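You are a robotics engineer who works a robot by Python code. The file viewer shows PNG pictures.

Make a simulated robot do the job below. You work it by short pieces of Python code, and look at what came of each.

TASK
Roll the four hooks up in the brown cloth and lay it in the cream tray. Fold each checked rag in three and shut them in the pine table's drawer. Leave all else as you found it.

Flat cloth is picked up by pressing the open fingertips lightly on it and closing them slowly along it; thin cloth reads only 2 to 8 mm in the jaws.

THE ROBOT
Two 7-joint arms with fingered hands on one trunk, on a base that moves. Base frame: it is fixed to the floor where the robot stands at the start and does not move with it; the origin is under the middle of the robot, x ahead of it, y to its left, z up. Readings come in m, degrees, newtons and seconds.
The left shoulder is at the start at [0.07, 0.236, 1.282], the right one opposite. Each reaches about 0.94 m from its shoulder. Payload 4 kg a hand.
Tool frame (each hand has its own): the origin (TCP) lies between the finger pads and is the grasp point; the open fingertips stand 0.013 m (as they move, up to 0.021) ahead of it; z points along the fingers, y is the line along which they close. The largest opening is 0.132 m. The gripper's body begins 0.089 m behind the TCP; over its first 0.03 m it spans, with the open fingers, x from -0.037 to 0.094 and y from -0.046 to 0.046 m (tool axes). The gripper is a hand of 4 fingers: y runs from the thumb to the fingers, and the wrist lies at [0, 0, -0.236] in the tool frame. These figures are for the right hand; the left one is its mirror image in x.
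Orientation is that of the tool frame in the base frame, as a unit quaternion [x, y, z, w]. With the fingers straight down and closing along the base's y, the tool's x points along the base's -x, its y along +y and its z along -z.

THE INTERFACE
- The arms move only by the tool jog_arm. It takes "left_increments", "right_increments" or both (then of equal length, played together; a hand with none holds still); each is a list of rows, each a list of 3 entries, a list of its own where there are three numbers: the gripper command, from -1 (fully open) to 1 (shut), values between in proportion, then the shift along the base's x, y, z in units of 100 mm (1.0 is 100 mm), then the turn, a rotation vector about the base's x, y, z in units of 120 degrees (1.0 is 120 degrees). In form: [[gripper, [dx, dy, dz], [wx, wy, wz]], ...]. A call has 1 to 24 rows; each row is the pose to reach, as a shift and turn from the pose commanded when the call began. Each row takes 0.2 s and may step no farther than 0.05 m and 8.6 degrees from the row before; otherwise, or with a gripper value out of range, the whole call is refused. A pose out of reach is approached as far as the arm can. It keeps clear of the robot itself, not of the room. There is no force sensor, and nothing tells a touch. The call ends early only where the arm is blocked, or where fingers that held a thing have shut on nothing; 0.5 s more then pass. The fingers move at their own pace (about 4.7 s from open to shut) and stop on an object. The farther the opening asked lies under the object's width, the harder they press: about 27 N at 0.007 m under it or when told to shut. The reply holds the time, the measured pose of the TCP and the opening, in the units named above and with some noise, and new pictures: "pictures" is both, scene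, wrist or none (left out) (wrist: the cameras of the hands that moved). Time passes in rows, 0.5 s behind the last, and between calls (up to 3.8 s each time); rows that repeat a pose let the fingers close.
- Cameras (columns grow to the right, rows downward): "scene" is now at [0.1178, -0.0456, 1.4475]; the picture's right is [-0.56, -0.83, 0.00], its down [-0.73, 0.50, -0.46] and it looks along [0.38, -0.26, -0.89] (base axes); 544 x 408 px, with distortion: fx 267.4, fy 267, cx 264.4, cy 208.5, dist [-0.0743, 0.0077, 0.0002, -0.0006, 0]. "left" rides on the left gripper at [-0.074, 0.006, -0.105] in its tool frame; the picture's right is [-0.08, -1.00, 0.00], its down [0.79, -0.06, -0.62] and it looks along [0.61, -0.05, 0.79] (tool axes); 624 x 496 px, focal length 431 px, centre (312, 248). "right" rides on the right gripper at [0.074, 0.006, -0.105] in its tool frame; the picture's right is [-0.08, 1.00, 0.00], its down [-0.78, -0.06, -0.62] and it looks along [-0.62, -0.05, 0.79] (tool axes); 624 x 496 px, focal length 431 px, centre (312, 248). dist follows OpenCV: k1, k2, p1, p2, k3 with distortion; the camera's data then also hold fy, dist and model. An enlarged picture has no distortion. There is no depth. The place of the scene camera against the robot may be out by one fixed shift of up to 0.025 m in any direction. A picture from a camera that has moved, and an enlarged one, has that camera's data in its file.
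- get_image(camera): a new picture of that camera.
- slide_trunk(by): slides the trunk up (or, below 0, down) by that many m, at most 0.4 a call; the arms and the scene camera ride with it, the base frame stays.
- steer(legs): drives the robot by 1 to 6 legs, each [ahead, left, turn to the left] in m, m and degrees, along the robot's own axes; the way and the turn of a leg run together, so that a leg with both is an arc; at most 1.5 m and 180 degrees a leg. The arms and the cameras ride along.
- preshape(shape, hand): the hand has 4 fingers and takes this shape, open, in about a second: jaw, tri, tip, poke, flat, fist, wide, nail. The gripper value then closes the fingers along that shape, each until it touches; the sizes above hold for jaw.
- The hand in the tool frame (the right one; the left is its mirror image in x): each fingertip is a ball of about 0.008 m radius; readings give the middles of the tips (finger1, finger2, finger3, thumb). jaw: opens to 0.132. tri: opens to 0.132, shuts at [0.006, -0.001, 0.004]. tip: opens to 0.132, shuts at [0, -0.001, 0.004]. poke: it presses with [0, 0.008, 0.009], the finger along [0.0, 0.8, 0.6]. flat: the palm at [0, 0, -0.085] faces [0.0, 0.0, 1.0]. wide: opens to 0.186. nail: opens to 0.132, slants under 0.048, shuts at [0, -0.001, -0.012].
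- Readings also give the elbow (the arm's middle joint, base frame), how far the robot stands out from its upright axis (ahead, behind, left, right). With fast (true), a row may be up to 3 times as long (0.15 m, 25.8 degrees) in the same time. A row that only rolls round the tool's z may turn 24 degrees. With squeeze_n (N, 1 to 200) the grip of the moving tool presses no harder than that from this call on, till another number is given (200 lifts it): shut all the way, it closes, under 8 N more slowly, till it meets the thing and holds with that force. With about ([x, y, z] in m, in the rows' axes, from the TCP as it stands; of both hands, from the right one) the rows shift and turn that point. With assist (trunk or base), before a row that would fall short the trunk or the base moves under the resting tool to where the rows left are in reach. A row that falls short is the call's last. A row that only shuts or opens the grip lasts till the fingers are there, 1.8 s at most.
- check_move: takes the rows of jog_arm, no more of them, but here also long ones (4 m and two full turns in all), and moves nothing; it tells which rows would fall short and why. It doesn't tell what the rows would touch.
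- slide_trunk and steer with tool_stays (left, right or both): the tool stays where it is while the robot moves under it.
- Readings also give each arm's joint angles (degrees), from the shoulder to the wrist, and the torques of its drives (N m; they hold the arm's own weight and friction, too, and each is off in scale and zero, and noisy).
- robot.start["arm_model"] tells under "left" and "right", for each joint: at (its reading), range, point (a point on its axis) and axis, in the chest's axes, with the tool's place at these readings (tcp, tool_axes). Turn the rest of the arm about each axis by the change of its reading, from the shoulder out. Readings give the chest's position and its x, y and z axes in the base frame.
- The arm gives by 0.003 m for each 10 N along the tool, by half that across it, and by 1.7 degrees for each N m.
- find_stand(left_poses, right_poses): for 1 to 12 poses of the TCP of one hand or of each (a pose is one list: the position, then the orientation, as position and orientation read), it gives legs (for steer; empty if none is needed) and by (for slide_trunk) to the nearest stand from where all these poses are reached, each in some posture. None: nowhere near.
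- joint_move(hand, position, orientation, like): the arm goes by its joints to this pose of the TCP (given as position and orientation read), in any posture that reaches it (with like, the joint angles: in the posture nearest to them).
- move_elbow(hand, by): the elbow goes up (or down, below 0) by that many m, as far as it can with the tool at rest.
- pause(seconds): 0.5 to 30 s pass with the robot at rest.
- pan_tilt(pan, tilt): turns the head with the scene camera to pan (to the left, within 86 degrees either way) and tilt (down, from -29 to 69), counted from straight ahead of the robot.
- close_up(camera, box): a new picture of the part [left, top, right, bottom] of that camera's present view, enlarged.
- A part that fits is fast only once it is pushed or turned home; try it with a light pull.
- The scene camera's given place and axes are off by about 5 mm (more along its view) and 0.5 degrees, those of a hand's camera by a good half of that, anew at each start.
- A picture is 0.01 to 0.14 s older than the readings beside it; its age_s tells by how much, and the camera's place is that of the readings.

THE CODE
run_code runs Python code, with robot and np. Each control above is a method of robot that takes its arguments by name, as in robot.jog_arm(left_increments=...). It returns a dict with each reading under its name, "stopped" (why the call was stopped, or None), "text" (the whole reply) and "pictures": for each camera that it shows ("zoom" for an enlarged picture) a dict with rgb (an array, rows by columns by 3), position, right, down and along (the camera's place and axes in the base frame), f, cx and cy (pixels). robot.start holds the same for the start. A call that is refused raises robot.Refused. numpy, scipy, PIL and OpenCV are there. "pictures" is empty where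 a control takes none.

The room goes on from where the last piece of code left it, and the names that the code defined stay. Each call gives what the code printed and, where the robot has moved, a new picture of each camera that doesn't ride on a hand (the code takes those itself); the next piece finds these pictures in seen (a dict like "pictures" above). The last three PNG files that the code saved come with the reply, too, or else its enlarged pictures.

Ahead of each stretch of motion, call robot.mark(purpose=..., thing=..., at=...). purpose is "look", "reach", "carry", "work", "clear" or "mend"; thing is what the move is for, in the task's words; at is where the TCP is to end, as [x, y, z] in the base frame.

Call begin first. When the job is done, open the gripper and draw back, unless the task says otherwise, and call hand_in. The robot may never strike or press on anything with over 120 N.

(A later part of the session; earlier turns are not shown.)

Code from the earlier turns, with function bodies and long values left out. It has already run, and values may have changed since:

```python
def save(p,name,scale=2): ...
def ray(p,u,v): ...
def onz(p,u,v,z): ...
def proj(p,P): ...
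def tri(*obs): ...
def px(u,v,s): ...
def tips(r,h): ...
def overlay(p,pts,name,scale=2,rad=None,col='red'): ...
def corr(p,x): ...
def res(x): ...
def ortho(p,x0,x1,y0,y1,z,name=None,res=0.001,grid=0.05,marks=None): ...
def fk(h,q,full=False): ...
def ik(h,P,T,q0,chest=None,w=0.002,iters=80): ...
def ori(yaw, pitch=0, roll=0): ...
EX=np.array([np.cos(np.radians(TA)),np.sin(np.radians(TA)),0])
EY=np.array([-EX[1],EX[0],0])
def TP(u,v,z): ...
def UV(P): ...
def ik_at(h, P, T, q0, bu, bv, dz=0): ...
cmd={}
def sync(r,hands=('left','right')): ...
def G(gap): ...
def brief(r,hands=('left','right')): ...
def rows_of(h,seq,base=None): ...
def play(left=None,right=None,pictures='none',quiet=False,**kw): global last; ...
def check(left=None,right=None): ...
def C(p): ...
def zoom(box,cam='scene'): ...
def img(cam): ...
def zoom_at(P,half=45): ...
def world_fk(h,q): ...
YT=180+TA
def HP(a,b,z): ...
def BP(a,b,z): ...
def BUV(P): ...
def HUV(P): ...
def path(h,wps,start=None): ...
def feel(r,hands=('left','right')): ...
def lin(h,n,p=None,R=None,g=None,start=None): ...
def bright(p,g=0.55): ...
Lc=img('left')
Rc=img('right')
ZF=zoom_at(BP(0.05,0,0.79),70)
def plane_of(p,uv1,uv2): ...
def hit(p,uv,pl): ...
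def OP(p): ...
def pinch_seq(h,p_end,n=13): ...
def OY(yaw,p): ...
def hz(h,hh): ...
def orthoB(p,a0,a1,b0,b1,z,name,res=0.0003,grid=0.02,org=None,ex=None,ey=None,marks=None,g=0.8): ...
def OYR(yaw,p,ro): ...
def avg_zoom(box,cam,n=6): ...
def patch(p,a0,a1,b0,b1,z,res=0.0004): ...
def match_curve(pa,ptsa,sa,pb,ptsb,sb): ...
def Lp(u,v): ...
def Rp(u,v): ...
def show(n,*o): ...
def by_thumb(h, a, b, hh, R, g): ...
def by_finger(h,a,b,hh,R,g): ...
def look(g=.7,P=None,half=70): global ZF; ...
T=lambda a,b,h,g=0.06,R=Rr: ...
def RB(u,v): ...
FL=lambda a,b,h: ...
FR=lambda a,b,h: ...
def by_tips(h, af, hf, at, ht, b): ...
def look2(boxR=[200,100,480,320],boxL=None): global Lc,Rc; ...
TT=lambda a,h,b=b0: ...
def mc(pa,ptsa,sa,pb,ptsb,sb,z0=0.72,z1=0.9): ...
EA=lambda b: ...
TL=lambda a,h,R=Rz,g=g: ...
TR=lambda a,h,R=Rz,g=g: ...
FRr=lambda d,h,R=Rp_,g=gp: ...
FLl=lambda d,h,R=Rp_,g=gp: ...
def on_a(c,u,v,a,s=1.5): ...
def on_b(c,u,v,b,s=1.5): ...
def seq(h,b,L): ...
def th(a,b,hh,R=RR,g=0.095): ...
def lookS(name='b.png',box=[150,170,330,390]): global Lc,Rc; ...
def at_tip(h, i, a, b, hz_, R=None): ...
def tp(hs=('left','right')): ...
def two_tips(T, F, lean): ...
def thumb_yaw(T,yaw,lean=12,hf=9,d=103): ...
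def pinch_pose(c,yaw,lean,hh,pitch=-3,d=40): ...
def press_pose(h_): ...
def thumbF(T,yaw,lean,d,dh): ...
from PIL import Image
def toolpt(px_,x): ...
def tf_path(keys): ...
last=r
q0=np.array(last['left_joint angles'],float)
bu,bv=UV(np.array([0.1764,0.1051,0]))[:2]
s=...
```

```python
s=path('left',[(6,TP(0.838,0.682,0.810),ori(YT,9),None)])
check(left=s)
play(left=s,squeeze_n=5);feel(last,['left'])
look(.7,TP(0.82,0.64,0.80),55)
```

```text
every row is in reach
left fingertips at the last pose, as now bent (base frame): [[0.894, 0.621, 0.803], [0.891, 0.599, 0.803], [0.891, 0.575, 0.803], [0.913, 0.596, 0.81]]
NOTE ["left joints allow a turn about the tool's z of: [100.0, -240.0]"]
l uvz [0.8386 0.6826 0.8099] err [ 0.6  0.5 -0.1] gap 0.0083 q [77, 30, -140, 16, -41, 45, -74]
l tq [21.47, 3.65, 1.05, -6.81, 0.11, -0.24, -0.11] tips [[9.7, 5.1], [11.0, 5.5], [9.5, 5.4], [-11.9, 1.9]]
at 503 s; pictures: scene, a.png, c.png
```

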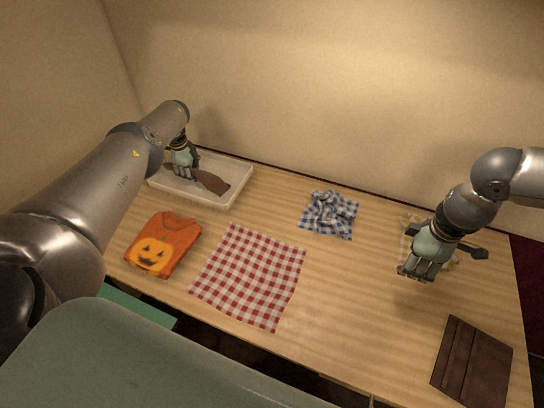

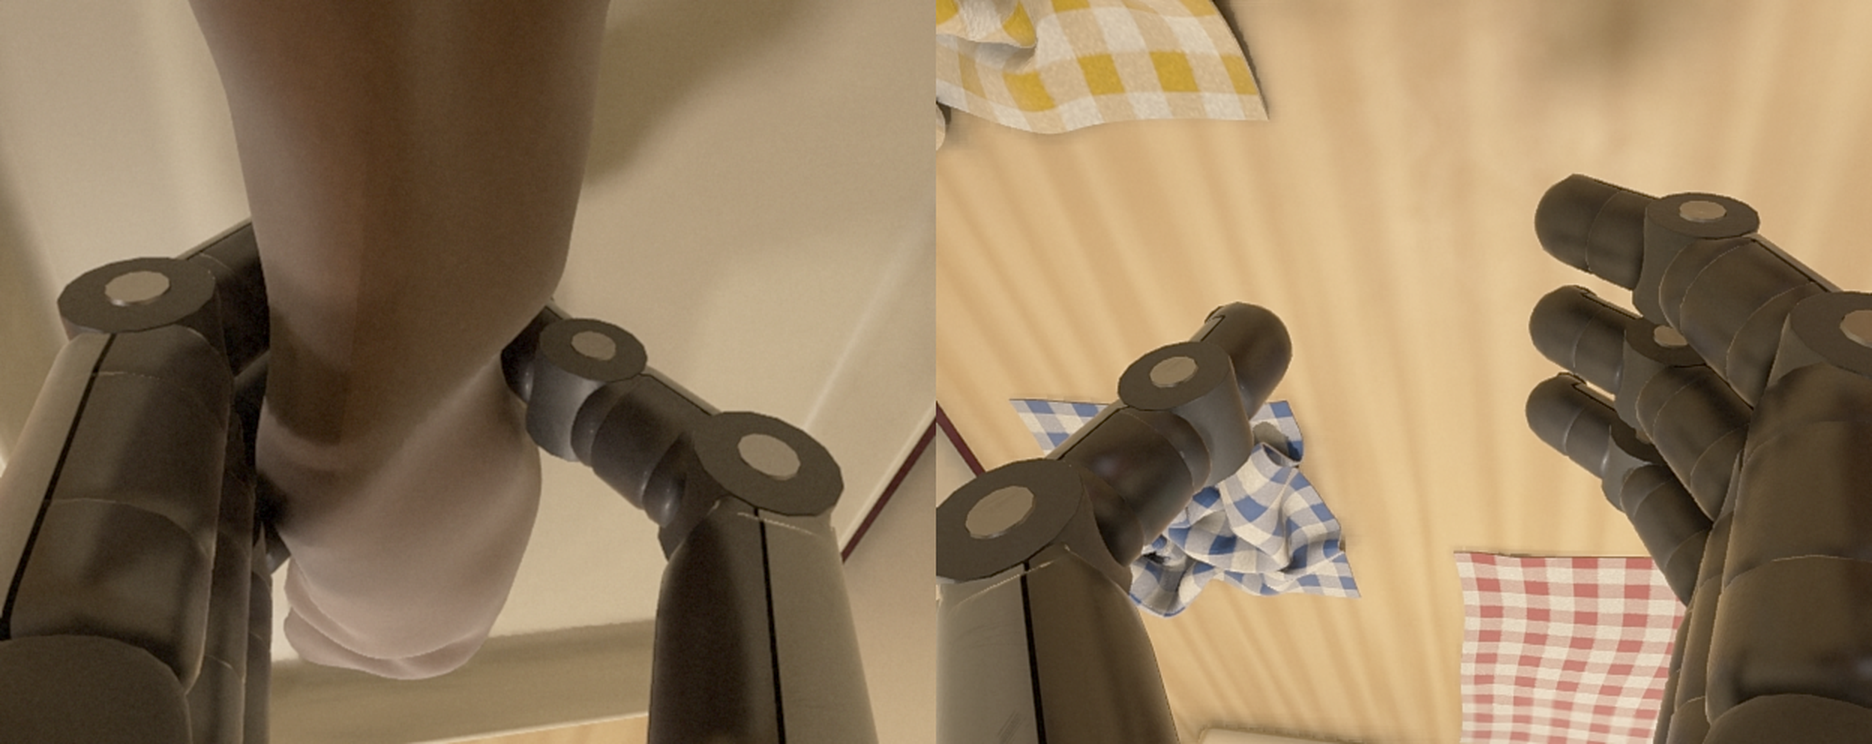

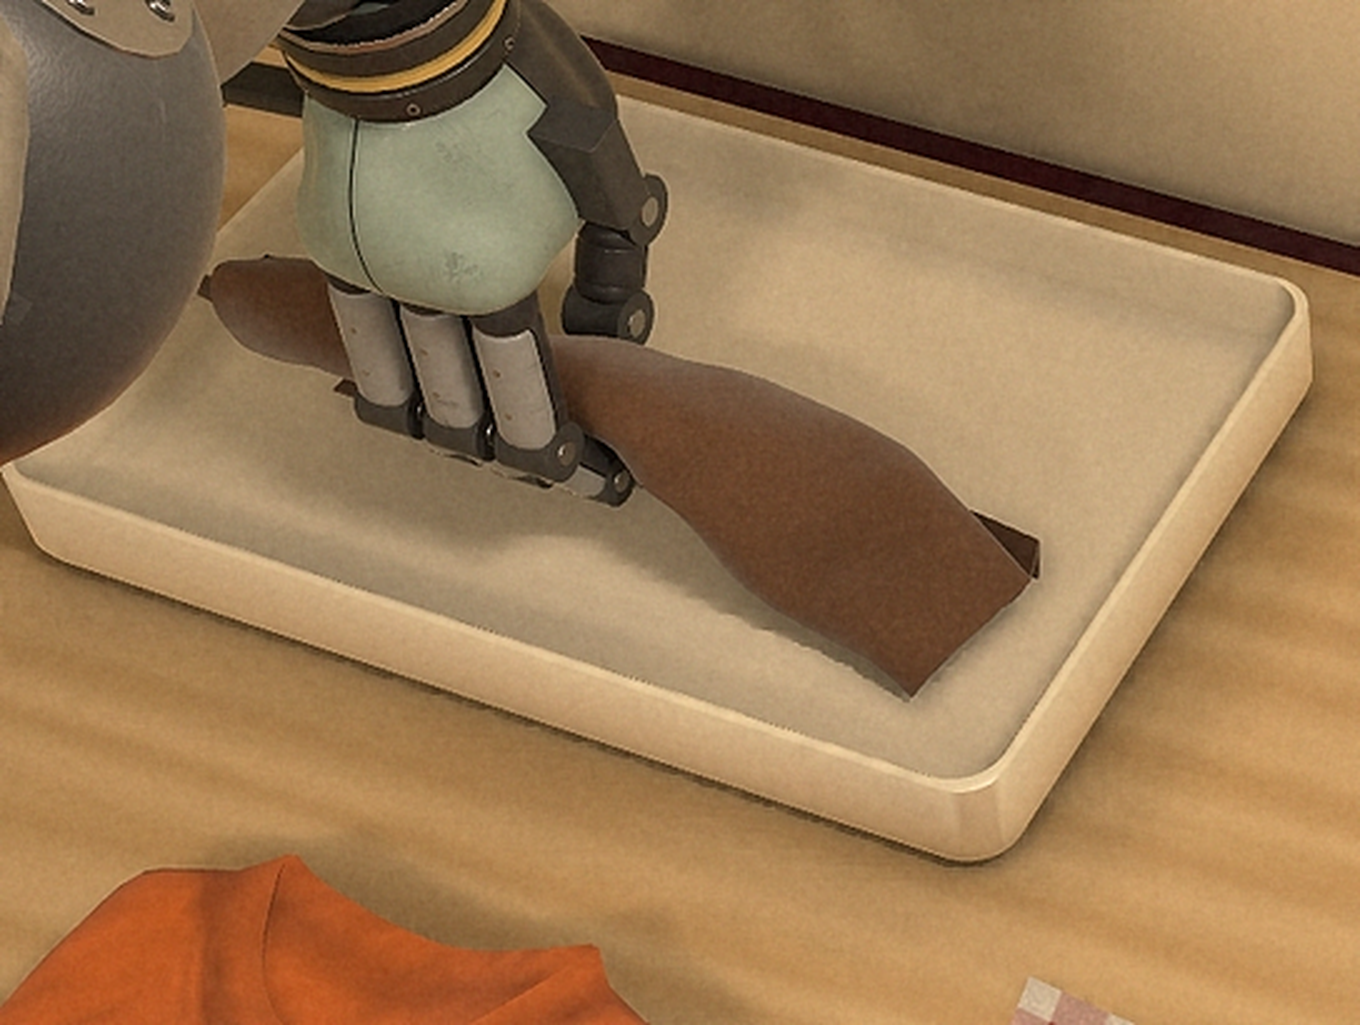

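```python
def by_F(u,v,zf,pitch,g):
    R=ori(YT,pitch);return (TP(u,v,zf)-R@np.array([0,g/2+0.0073,0.0046]),R,g)
s=[by_F(0.829+0.004*i,0.682,0.8028-0.002*i,9+i*0.8,0.008) for i in (1,2,3)]
s=[(p,R,0.0) for p,R,g in s]
s+=[by_F(0.841-0.001*i,0.682,0.7968,11.4+0.3*i,0.012+0.004*i) for i in range(1,6)]
check(left=s)
play(left=s,squeeze_n=5);feel(last,['left'])
look(.7,TP(0.84,0.64,0.80),55)
```

```text
every row is in reach
left fingertips at the last pose, as now bent (base frame): [[0.914, 0.619, 0.799], [0.911, 0.597, 0.799], [0.911, 0.574, 0.799], [0.933, 0.594, 0.807]]
NOTE ["left joints allow a turn about the tool's z of: [110.0, -240.0]"]
l uvz [0.8583 0.6826 0.8063] err [ 0.7  0.6 -0.2] gap 0.0315 q [77, 30, -141, 17, -33, 44, -68]
l tq [22.21, 3.72, 1.14, -6.47, 0.09, -0.32, -0.14] tips [[23.9, 4.7], [24.2, 4.5], [23.9, 5.2], [-24.3, 3.7]]
at 506 s; pictures: scene, a.png, c.png
```

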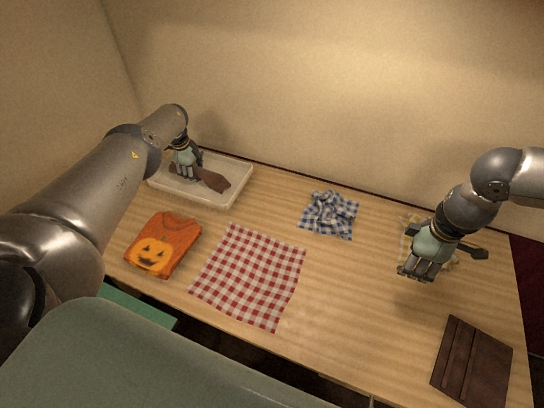

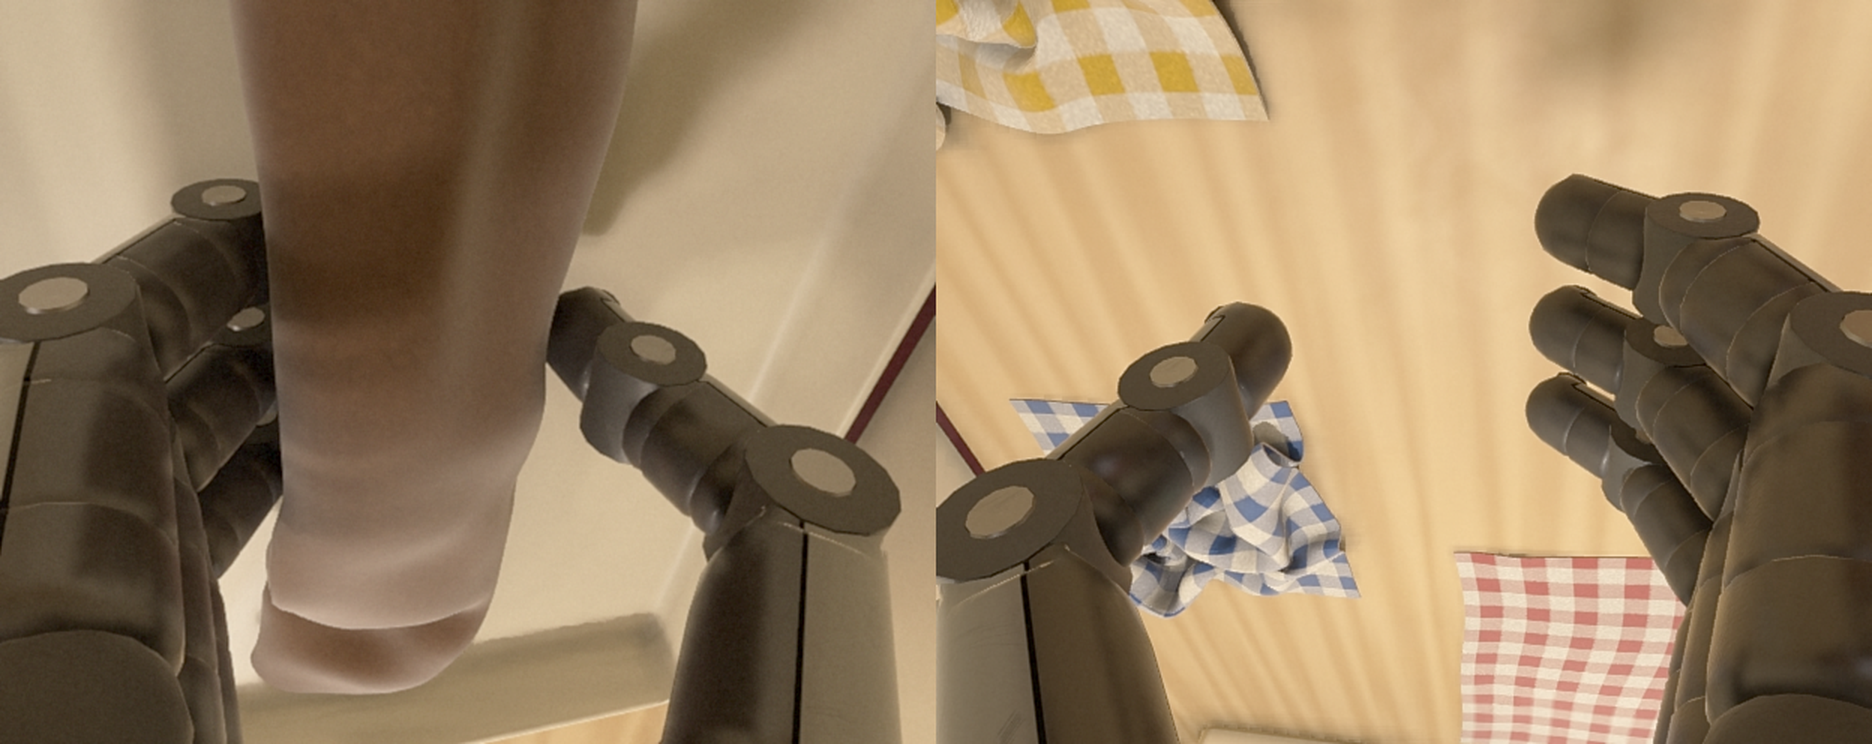

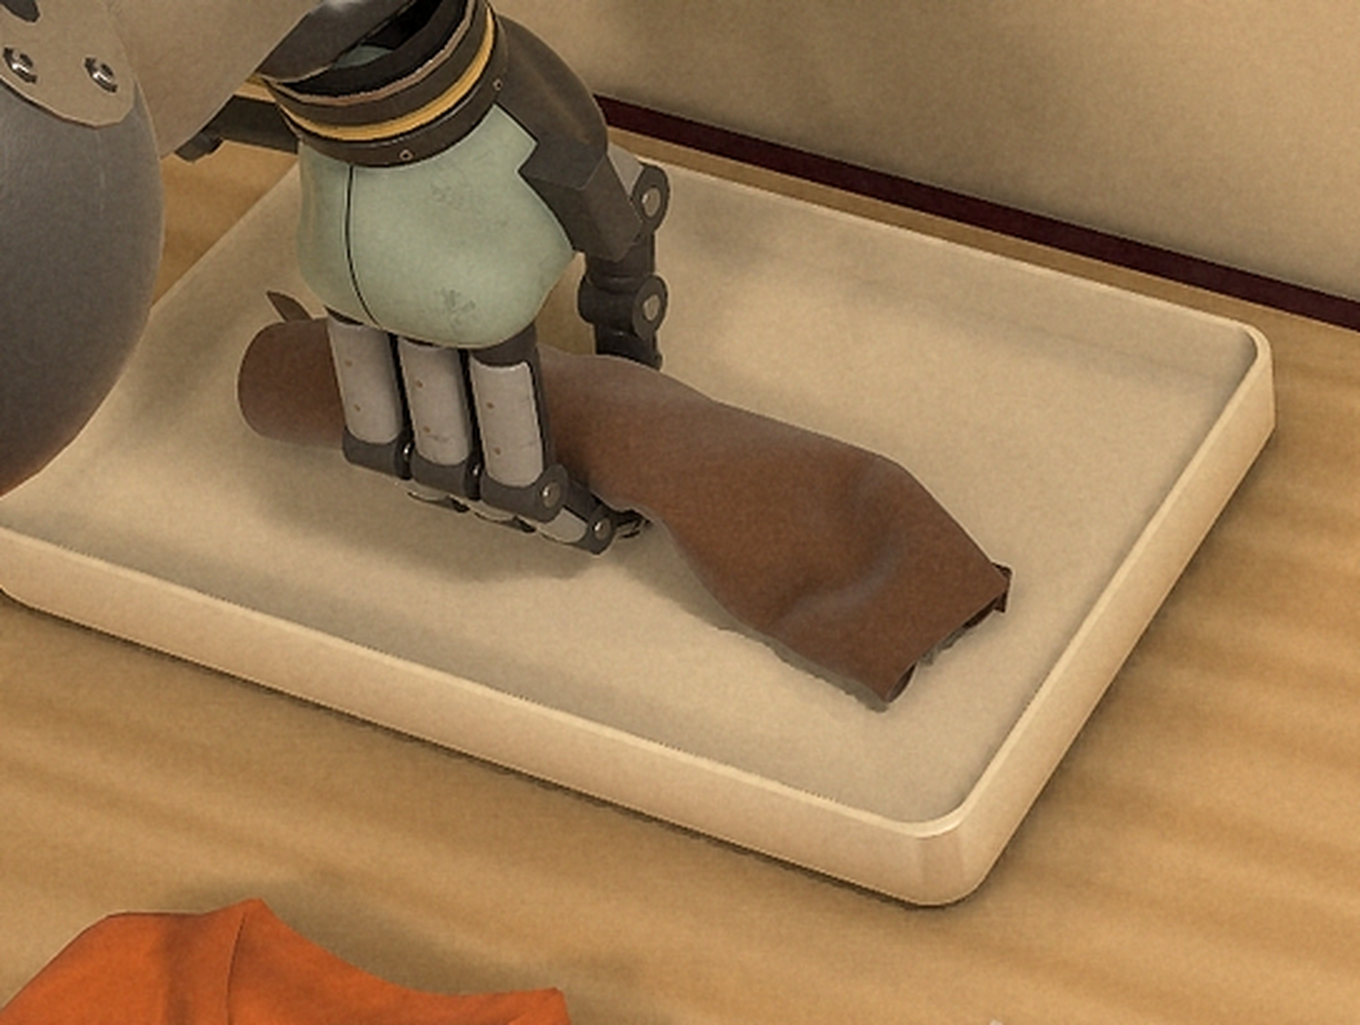

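```python
robot.mark(purpose='clear',thing='the roll in the cream tray',at=TP(0.80,0.66,0.92).tolist())
s=[by_F(0.836-0.0032*i,0.682,0.7965,12.9-0.25*i,0.032+0.0042*i) for i in range(1,11)]
check(left=s)
play(left=s,squeeze_n=5);feel(last,['left'])
look(.7,TP(0.84,0.64,0.80),55)
```

```text
every row is in reach
left fingertips at the last pose, as now bent (base frame): [[0.889, 0.622, 0.8], [0.887, 0.599, 0.8], [0.885, 0.576, 0.8], [0.935, 0.594, 0.809]]
NOTE ["left joints allow a turn about the tool's z of: [110.0, -240.0]"]
l uvz [0.8473 0.6831 0.8088] err [ 0.6  1.1 -0.2] gap 0.072 q [78, 31, -141, 19, -36, 44, -70]
l tq [21.71, 2.48, 0.89, -6.71, 0.13, -0.17, -0.07] tips [[43.9, 4.3], [44.4, 5.0], [43.6, 6.0], [-44.9, 4.0]]
at 509 s; pictures: scene, a.png, c.png
```

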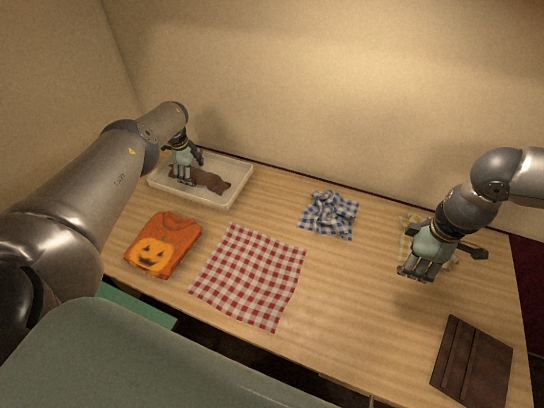

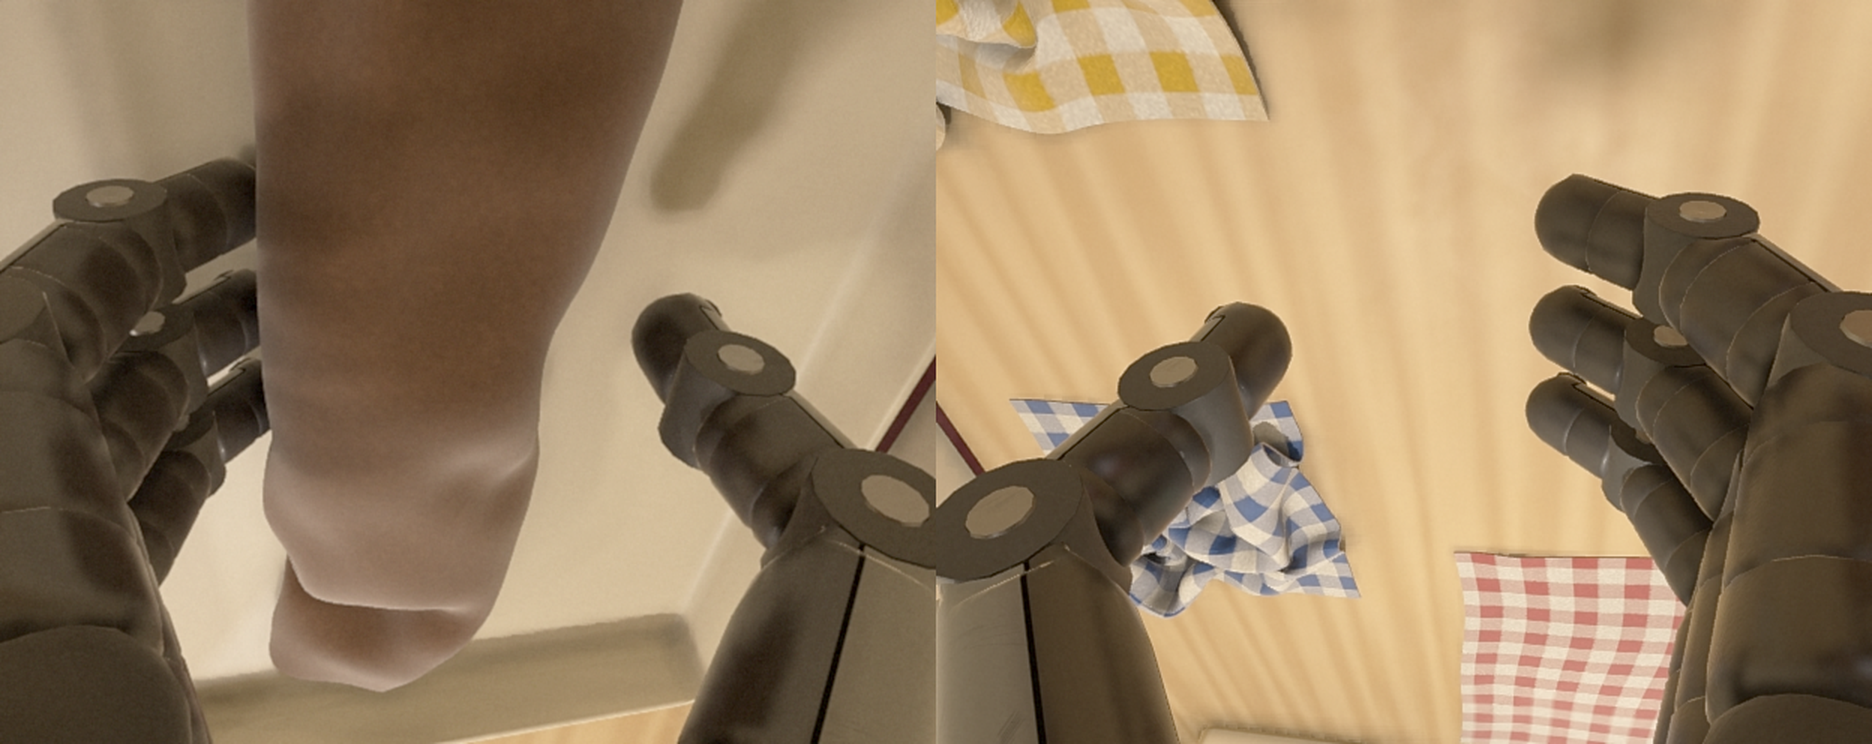

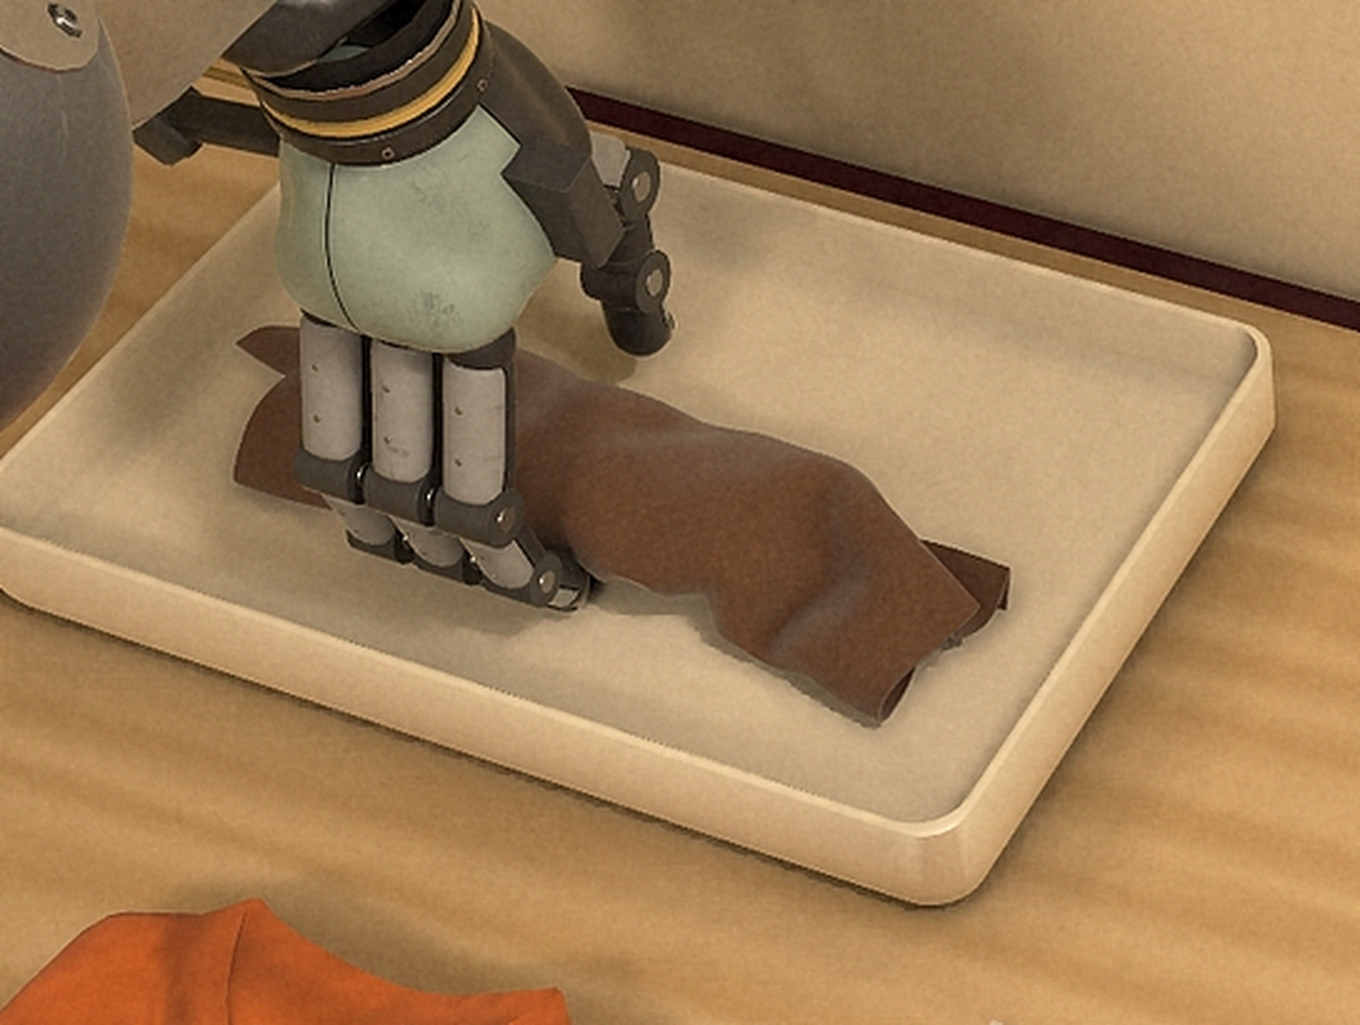

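```python
s=[by_F(0.800,0.682,0.7965,10.4,0.078),by_F(0.795,0.682,0.797,10.4,0.082),by_F(0.791,0.682,0.800,10.4,0.086),by_F(0.790,0.682,0.808,10.4,0.086)]
s+=path('left',[(3,TP(0.836,0.680,0.862),ori(YT,13),0.075),(4,TP(0.79,0.665,0.905),ori(YT,20),0.055)],start=s[-1])
check(left=s)
play(left=s,squeeze_n=10)
look(.7,TP(0.84,0.66,0.80),55)
```

```text
every row is in reach
left fingertips at the last pose, as now bent (base frame): [[0.814, 0.612, 0.885], [0.811, 0.589, 0.885], [0.809, 0.566, 0.885], [0.896, 0.581, 0.917]]
NOTE ["left joints allow a turn about the tool's z of: [100.0, -260.0]"]
l uvz [0.7901 0.6661 0.9048] err [ 0.2  1.1 -0.2] gap 0.0558 q [99, 64, -120, 74, -50, 5, -77]
at 512 s; pictures: scene, a.png, c.png
```

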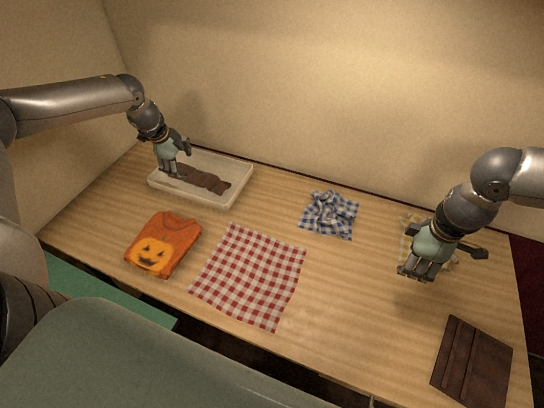

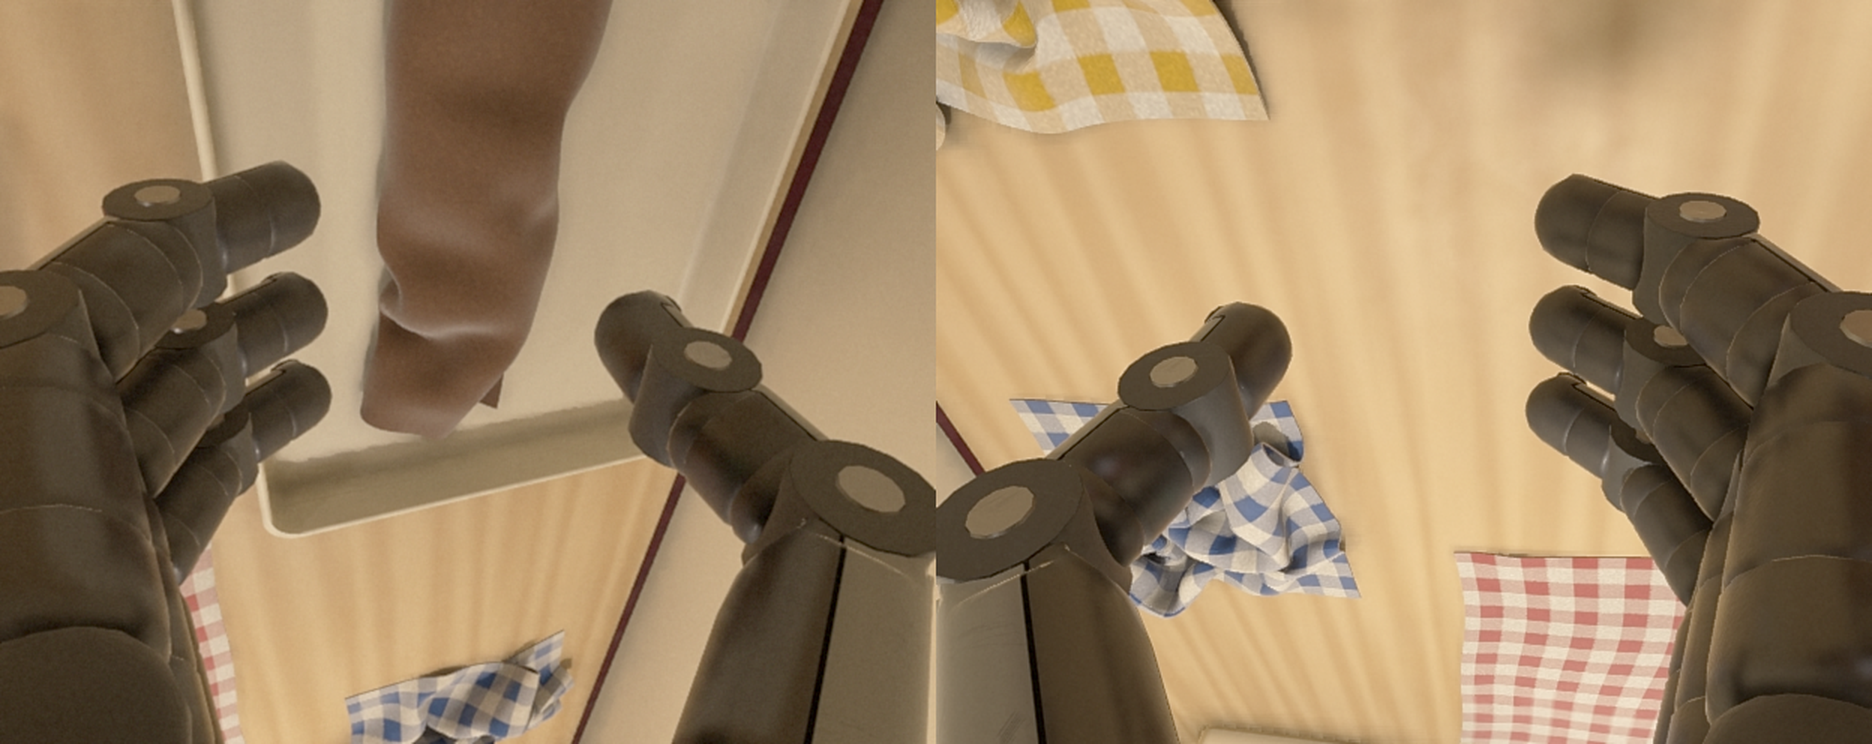

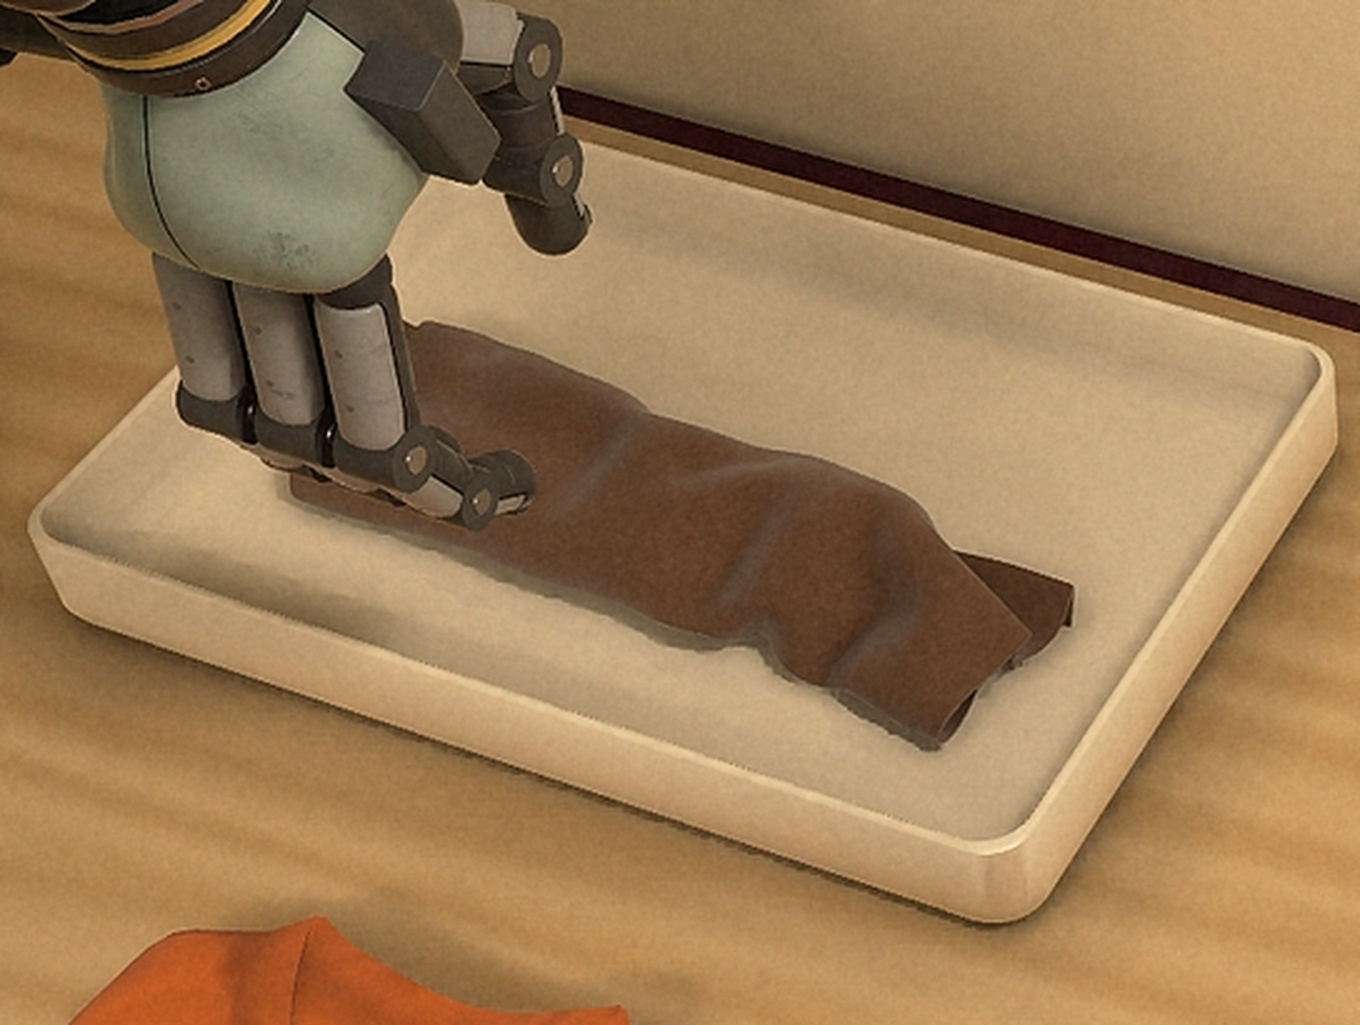

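```python
S=C(robot.get_image(camera='scene')['pictures']['scene'])
Zb=C(zoom_at(TP(0.875,0.19,0.79),42));save(bright(Zb,.9),'a.png',2.2)
Zd=C(zoom_at(TP(0.585,0.35,0.783),80))
orthoB(Zd,0.42,0.76,0.17,0.53,0.783,'b.png',res=0.00035,grid=0.02,org=np.zeros(3),ex=EX,ey=EY,g=.9)
orthoB(Zb,0.74,1.0,0.05,0.33,0.785,'c.png',res=0.00028,grid=0.02,org=np.zeros(3),ex=EX,ey=EY,g=.9)
```

```text
at 512 s; pictures: a.png, b.png, c.png
```

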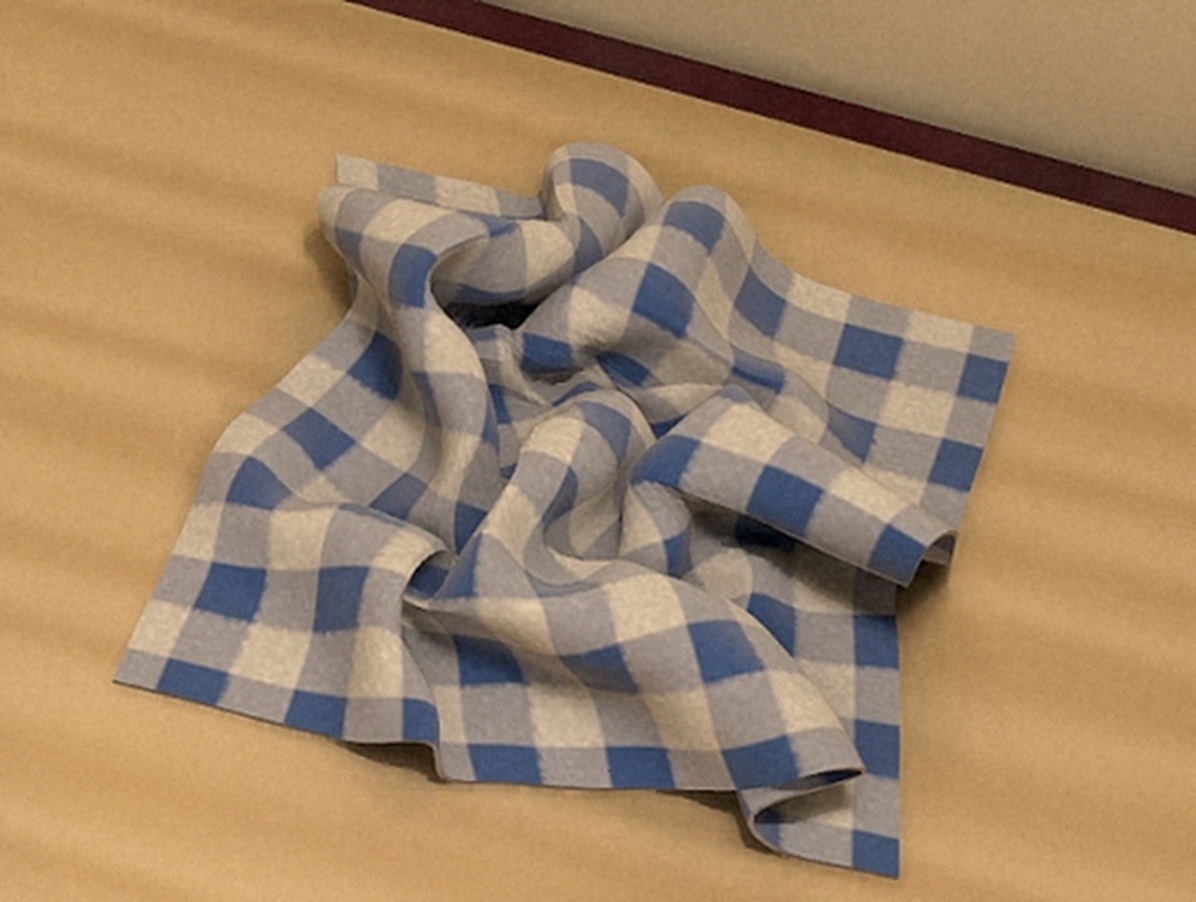

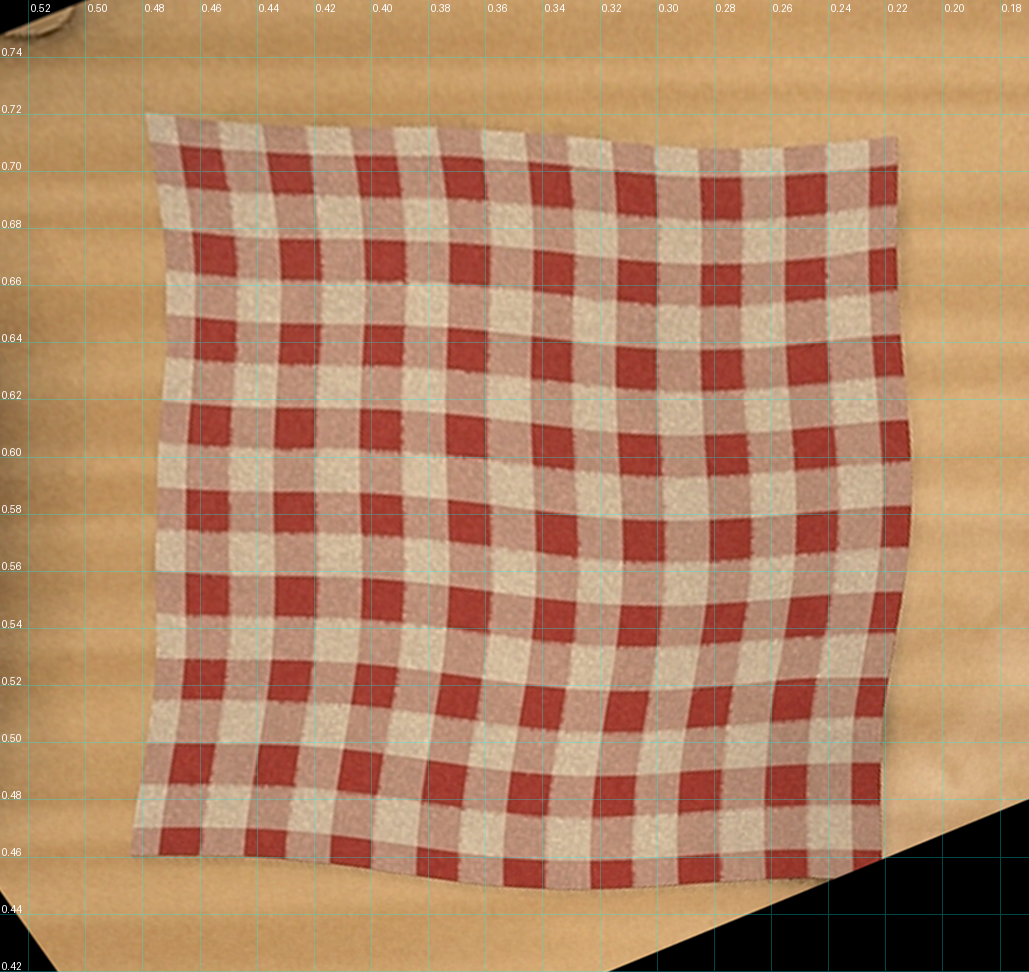

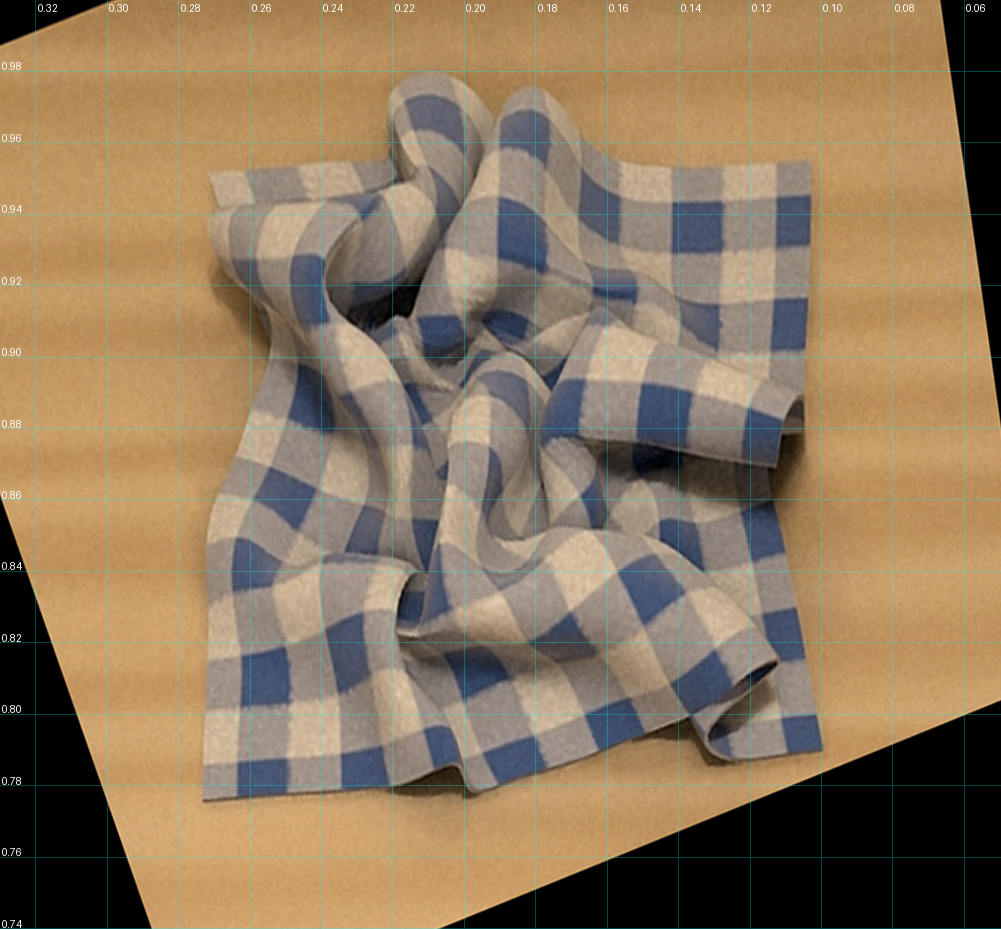

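```python
print(robot.start.keys())
for k,v in robot.start.items():
    if k not in('pictures','arm_model','text') and not k.startswith(('left_','right_')): print(k,v)
def rel(du,dv,z): return TP(bu+du,bv+dv,z)
seq=[(rel(0.40,-0.20,0.90),ori(YT,0),0.05),(rel(0.32,-0.12,0.80),ori(YT,-20),0.05),(rel(0.28,-0.05,0.75),ori(YT,-35),0.02)]
seq+=[(rel(x,-0.0,0.73),ori(YT,-45),0.02) for x in np.arange(0.26,-0.02,-0.02)]
r=robot.check_move(right_increments=rows_of('right',seq));print(r['text'])
```

```text
dict_keys(['stopped', 'text', 't', 'left_position', 'left_orientation', 'left_finger_gap', 'left_shape', 'left_fingertips', 'left_joint angles', 'left_joint torques', 'left_elbow', 'right_position', 'right_orientation', 'right_finger_gap', 'right_shape', 'right_fingertips', 'right_joint angles', 'right_joint torques', 'right_elbow', 'trunk travel left (down, up)', 'robot x, y, heading', 'stands out', 'chest position', 'chest axes', 'head pan, tilt', 'pictures', 'arm_model'])
stopped None
t 0.0
trunk travel left (down, up) [-0.761, 0.179]
robot x, y, heading [-0.0024, -0.0004, 0.0]
stands out [0.58, 0.29, 0.3, 0.64]
chest position [0.0032, -0.0022, 1.2813]
chest axes [[1.0, 0.0, -0.0027], [0.0, 1.0, 0.0016], [0.0027, -0.0016, 1.0]]
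head pan, tilt [-34.1, 62.3]
every row is in reach
right fingertips at the last pose, as now bent (base frame): [[0.129, 0.086, 0.749], [0.131, 0.109, 0.749], [0.133, 0.132, 0.749], [0.178, 0.105, 0.703]]
at 512 s; pictures: scene
```

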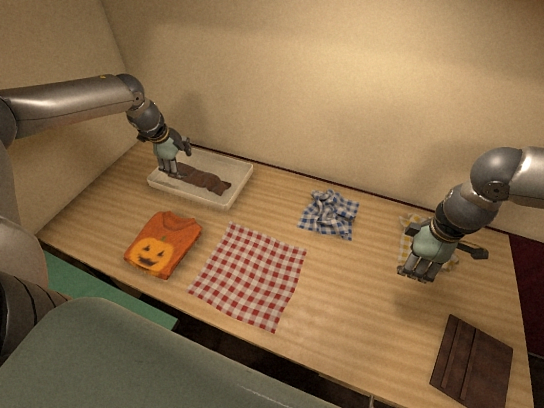

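```python
for z in (0.73,0.85,0.62):
    seq=[(rel(0.40,-0.20,0.90),ori(YT,0),0.05),(rel(0.32,-0.12,0.80),ori(YT,-20),0.05),(rel(0.2,-0.05,z),ori(YT,-40),0.02)]
    xs=np.arange(0.12,-0.22,-0.02)
    seq+=[(rel(x,-0.0,z),ori(YT,-55),0.02) for x in xs]
    r=robot.check_move(right_increments=rows_of('right',seq));print(z,r['text'][:420]);print({i+4:round(x,2) for i,x in enumerate(xs)})
```

```text
0.73 right hand would fall short: row 12, 13, 14, 15, 16, 17, 18, 19, 20 (row 12: the arm would meet the robot's body; short by 0.015 m and 0.0 degrees; no clear posture reaches the last pose from here; it does with the base 0.0 m ahead and 0.2 to the left; with assist the robot looks for a place from which the rows are in reach)
right fingertips at the last pose, as now bent (base frame): [[-0.047, 0.104, 0.753], [-0.044
{4: np.float64(0.12), 5: np.float64(0.1), 6: np.float64(0.08), 7: np.float64(0.06), 8: np.float64(0.04), 9: np.float64(0.02), 10: np.float64(-0.0), 11: np.float64(-0.02), 12: np.float64(-0.04), 13: np.float64(-0.06), 14: np.float64(-0.08), 15: np.float64(-0.1), 16: np.float64(-0.12), 17: np.float64(-0.14), 18: np.float64(-0.16), 19: np.float64(-0.18), 20: np.float64(-0.2)}
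0.85 right hand would fall short: row 12, 13, 14, 15, 16, 17, 18, 19, 20 (row 12: the arm would meet the robot's body; short by 0.016 m and 0.0 degrees; no clear posture reaches the last pose from here; it does with the base 0.0 m ahead and 0.2 to the left; with assist the robot looks for a place from which the rows are in reach)
right fingertips at the last pose, as now bent (base frame): [[-0.047, 0.104, 0.873], [-0.044
{4: np.float64(0.12), 5: np.float64(0.1), 6: np.float64(0.08), 7: np.float64(0.06), 8: np.float64(0.04), 9: np.float64(0.02), 10: np.float64(-0.0), 11: np.float64(-0.02), 12: np.float64(-0.04), 13: np.float64(-0.06), 14: np.float64(-0.08), 15: np.float64(-0.1), 16: np.float64(-0.12), 17: np.float64(-0.14), 18: np.float64(-0.16), 19: np.float64(-0.18), 20: np.float64(-0.2)}
0.62 right hand would fall short: row 12, 13, 14, 15, 16, 17, 18, 19, 20 (row 12: the arm would meet the robot's body; short by 0.015 m and 0.0 degrees; no clear posture reaches the last pose from here; it does with the base 0.0 m ahead and 0.2 to the left; with assist the robot looks for a place from which the rows are in reach)
right fingertips at the last pose, as now bent (base frame): [[-0.047, 0.104, 0.643], [-0.044
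{4: np.float64(0.12), 5: np.float64(0.1), 6: np.float64(0.08), 7: np.float64(0.06), 8: np.float64(0.04), 9: np.float64(0.02), 10: np.float64(-0.0), 11: np.float64(-0.02), 12: np.float64(-0.04), 13: np.float64(-0.06), 14: np.float64(-0.08), 15: np.float64(-0.1), 16: np.float64(-0.12), 17: np.float64(-0.14), 18: np.float64(-0.16), 19: np.float64(-0.18), 20: np.float64(-0.2)}
at 512 s; pictures: scene
```

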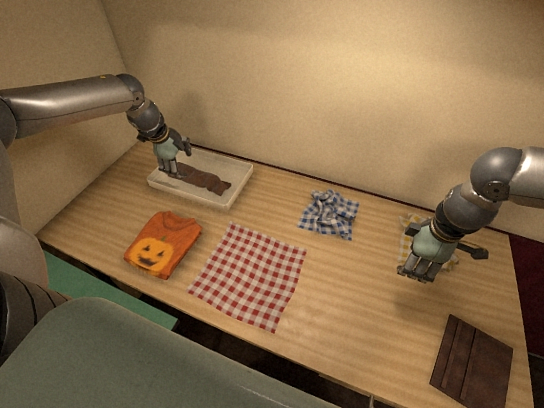

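```python
TH={'left':0.0100,'right':0.0092}
def th_pose(h,u,v,z,pitch,g,roll=0,yaw=YT):
    R=ori(yaw,pitch,roll);return (TP(u,v,z)-R@np.array([0,-(g/2+TH[h]),0.0038]),R,g)
def tuv(hs=('left','right')):
    for h in hs:print(h,[np.round(UV(t)*1000-[0,0,783],1).tolist() for t in tips(last,h)])
L1=th_pose('left',0.790,0.260,0.828,-7,0.05,-4);R1=th_pose('right',0.800,0.100,0.832,-7,0.05,6)
robot.mark(purpose='reach',thing='near corners of the blue checked rag',at=(L1[0]-[0,0,0.04]).tolist())
sl=path('left',[(8,TP(0.76,0.42,0.90),ori(YT,6),0.05),(7,L1[0],L1[1],0.05)])
sr=path('right',[(8,TP(0.73,0.03,0.89),ori(YT,0,3),0.05),(7,R1[0],R1[1],0.05)])
check(left=sl,right=sr)
# the drag to come
print(np.round(UV(cmd['right'][0]),3))
```

```text
every row is in reach
left fingertips at the last pose, as now bent (base frame): [[0.745, 0.212, 0.834], [0.743, 0.19, 0.835], [0.74, 0.167, 0.837], [0.815, 0.182, 0.827]]
right fingertips at the last pose, as now bent (base frame): [[0.739, 0.004, 0.836], [0.741, 0.027, 0.839], [0.743, 0.05, 0.841], [0.806, 0.021, 0.832]]
[ 0.691 -0.037  0.921]
at 512 s; pictures: scene
```

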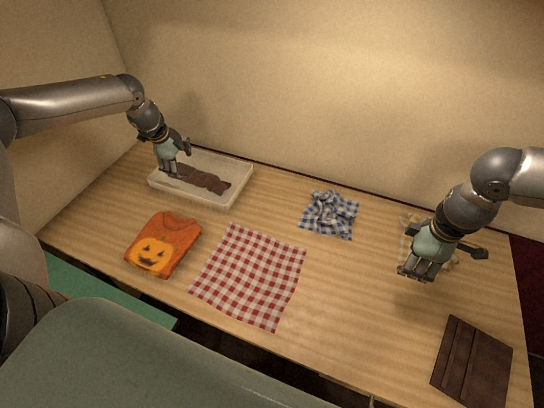

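```python
play(left=sl,right=sr,squeeze_n=10);tuv()
look(.8)
def oT(p,u0,u1,v0,v1,z,name,res=0.0003,grid=0.02,marks=None,g=.85): orthoB(p,u0,u1,v0,v1,z,name,res=res,grid=grid,org=np.zeros(3),ex=EX,ey=EY,marks=marks,g=g)
oT(Lc,0.74,0.90,0.16,0.32,0.782,'t1.png',res=0.0002);oT(Rc,0.74,0.90,0.05,0.21,0.786,'t2.png',res=0.0002)
def hcat(names,out): 
    ims=[np.array(Image.open(n).convert('RGB')) for n in names];hh=max(i.shape[0] for i in ims)
    Image.fromarray(np.concatenate([np.pad(i,((0,hh-i.shape[0]),(0,6),(0,0))) for i in ims],1)).save(out)
hcat(['t1.png','t2.png'],'b.png')
Zt=C(zoom_at(TP(0.84,0.66,0.80),55));save(bright(Zt,.9),'c.png',2.2)
```

```text
NOTE ["left joints allow a turn about the tool's z of: [150.0, -220.0]", "right joints allow a turn about the tool's z of: [220.0, -160.0]"]
l uvz [0.7554 0.2609 0.837 ] err [-0.2  0.3  1. ] gap 0.0498 q [88, 18, -112, 66, -69, 15, -41]
r uvz [0.7669 0.099  0.8396] err [ 0.4 -0.2 -0.3] gap 0.0485 q [91, 1, -124, 57, -60, 27, -30]
left [[721.6, 283.7, 51.6], [721.0, 260.8, 53.3], [720.9, 238.2, 54.3], [788.6, 259.3, 45.7]]
right [[734.9, 76.0, 52.9], [735.2, 98.8, 55.8], [734.2, 121.7, 57.8], [799.5, 101.0, 48.4]]
at 516 s; pictures: scene, t2.png, b.png, c.png
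```

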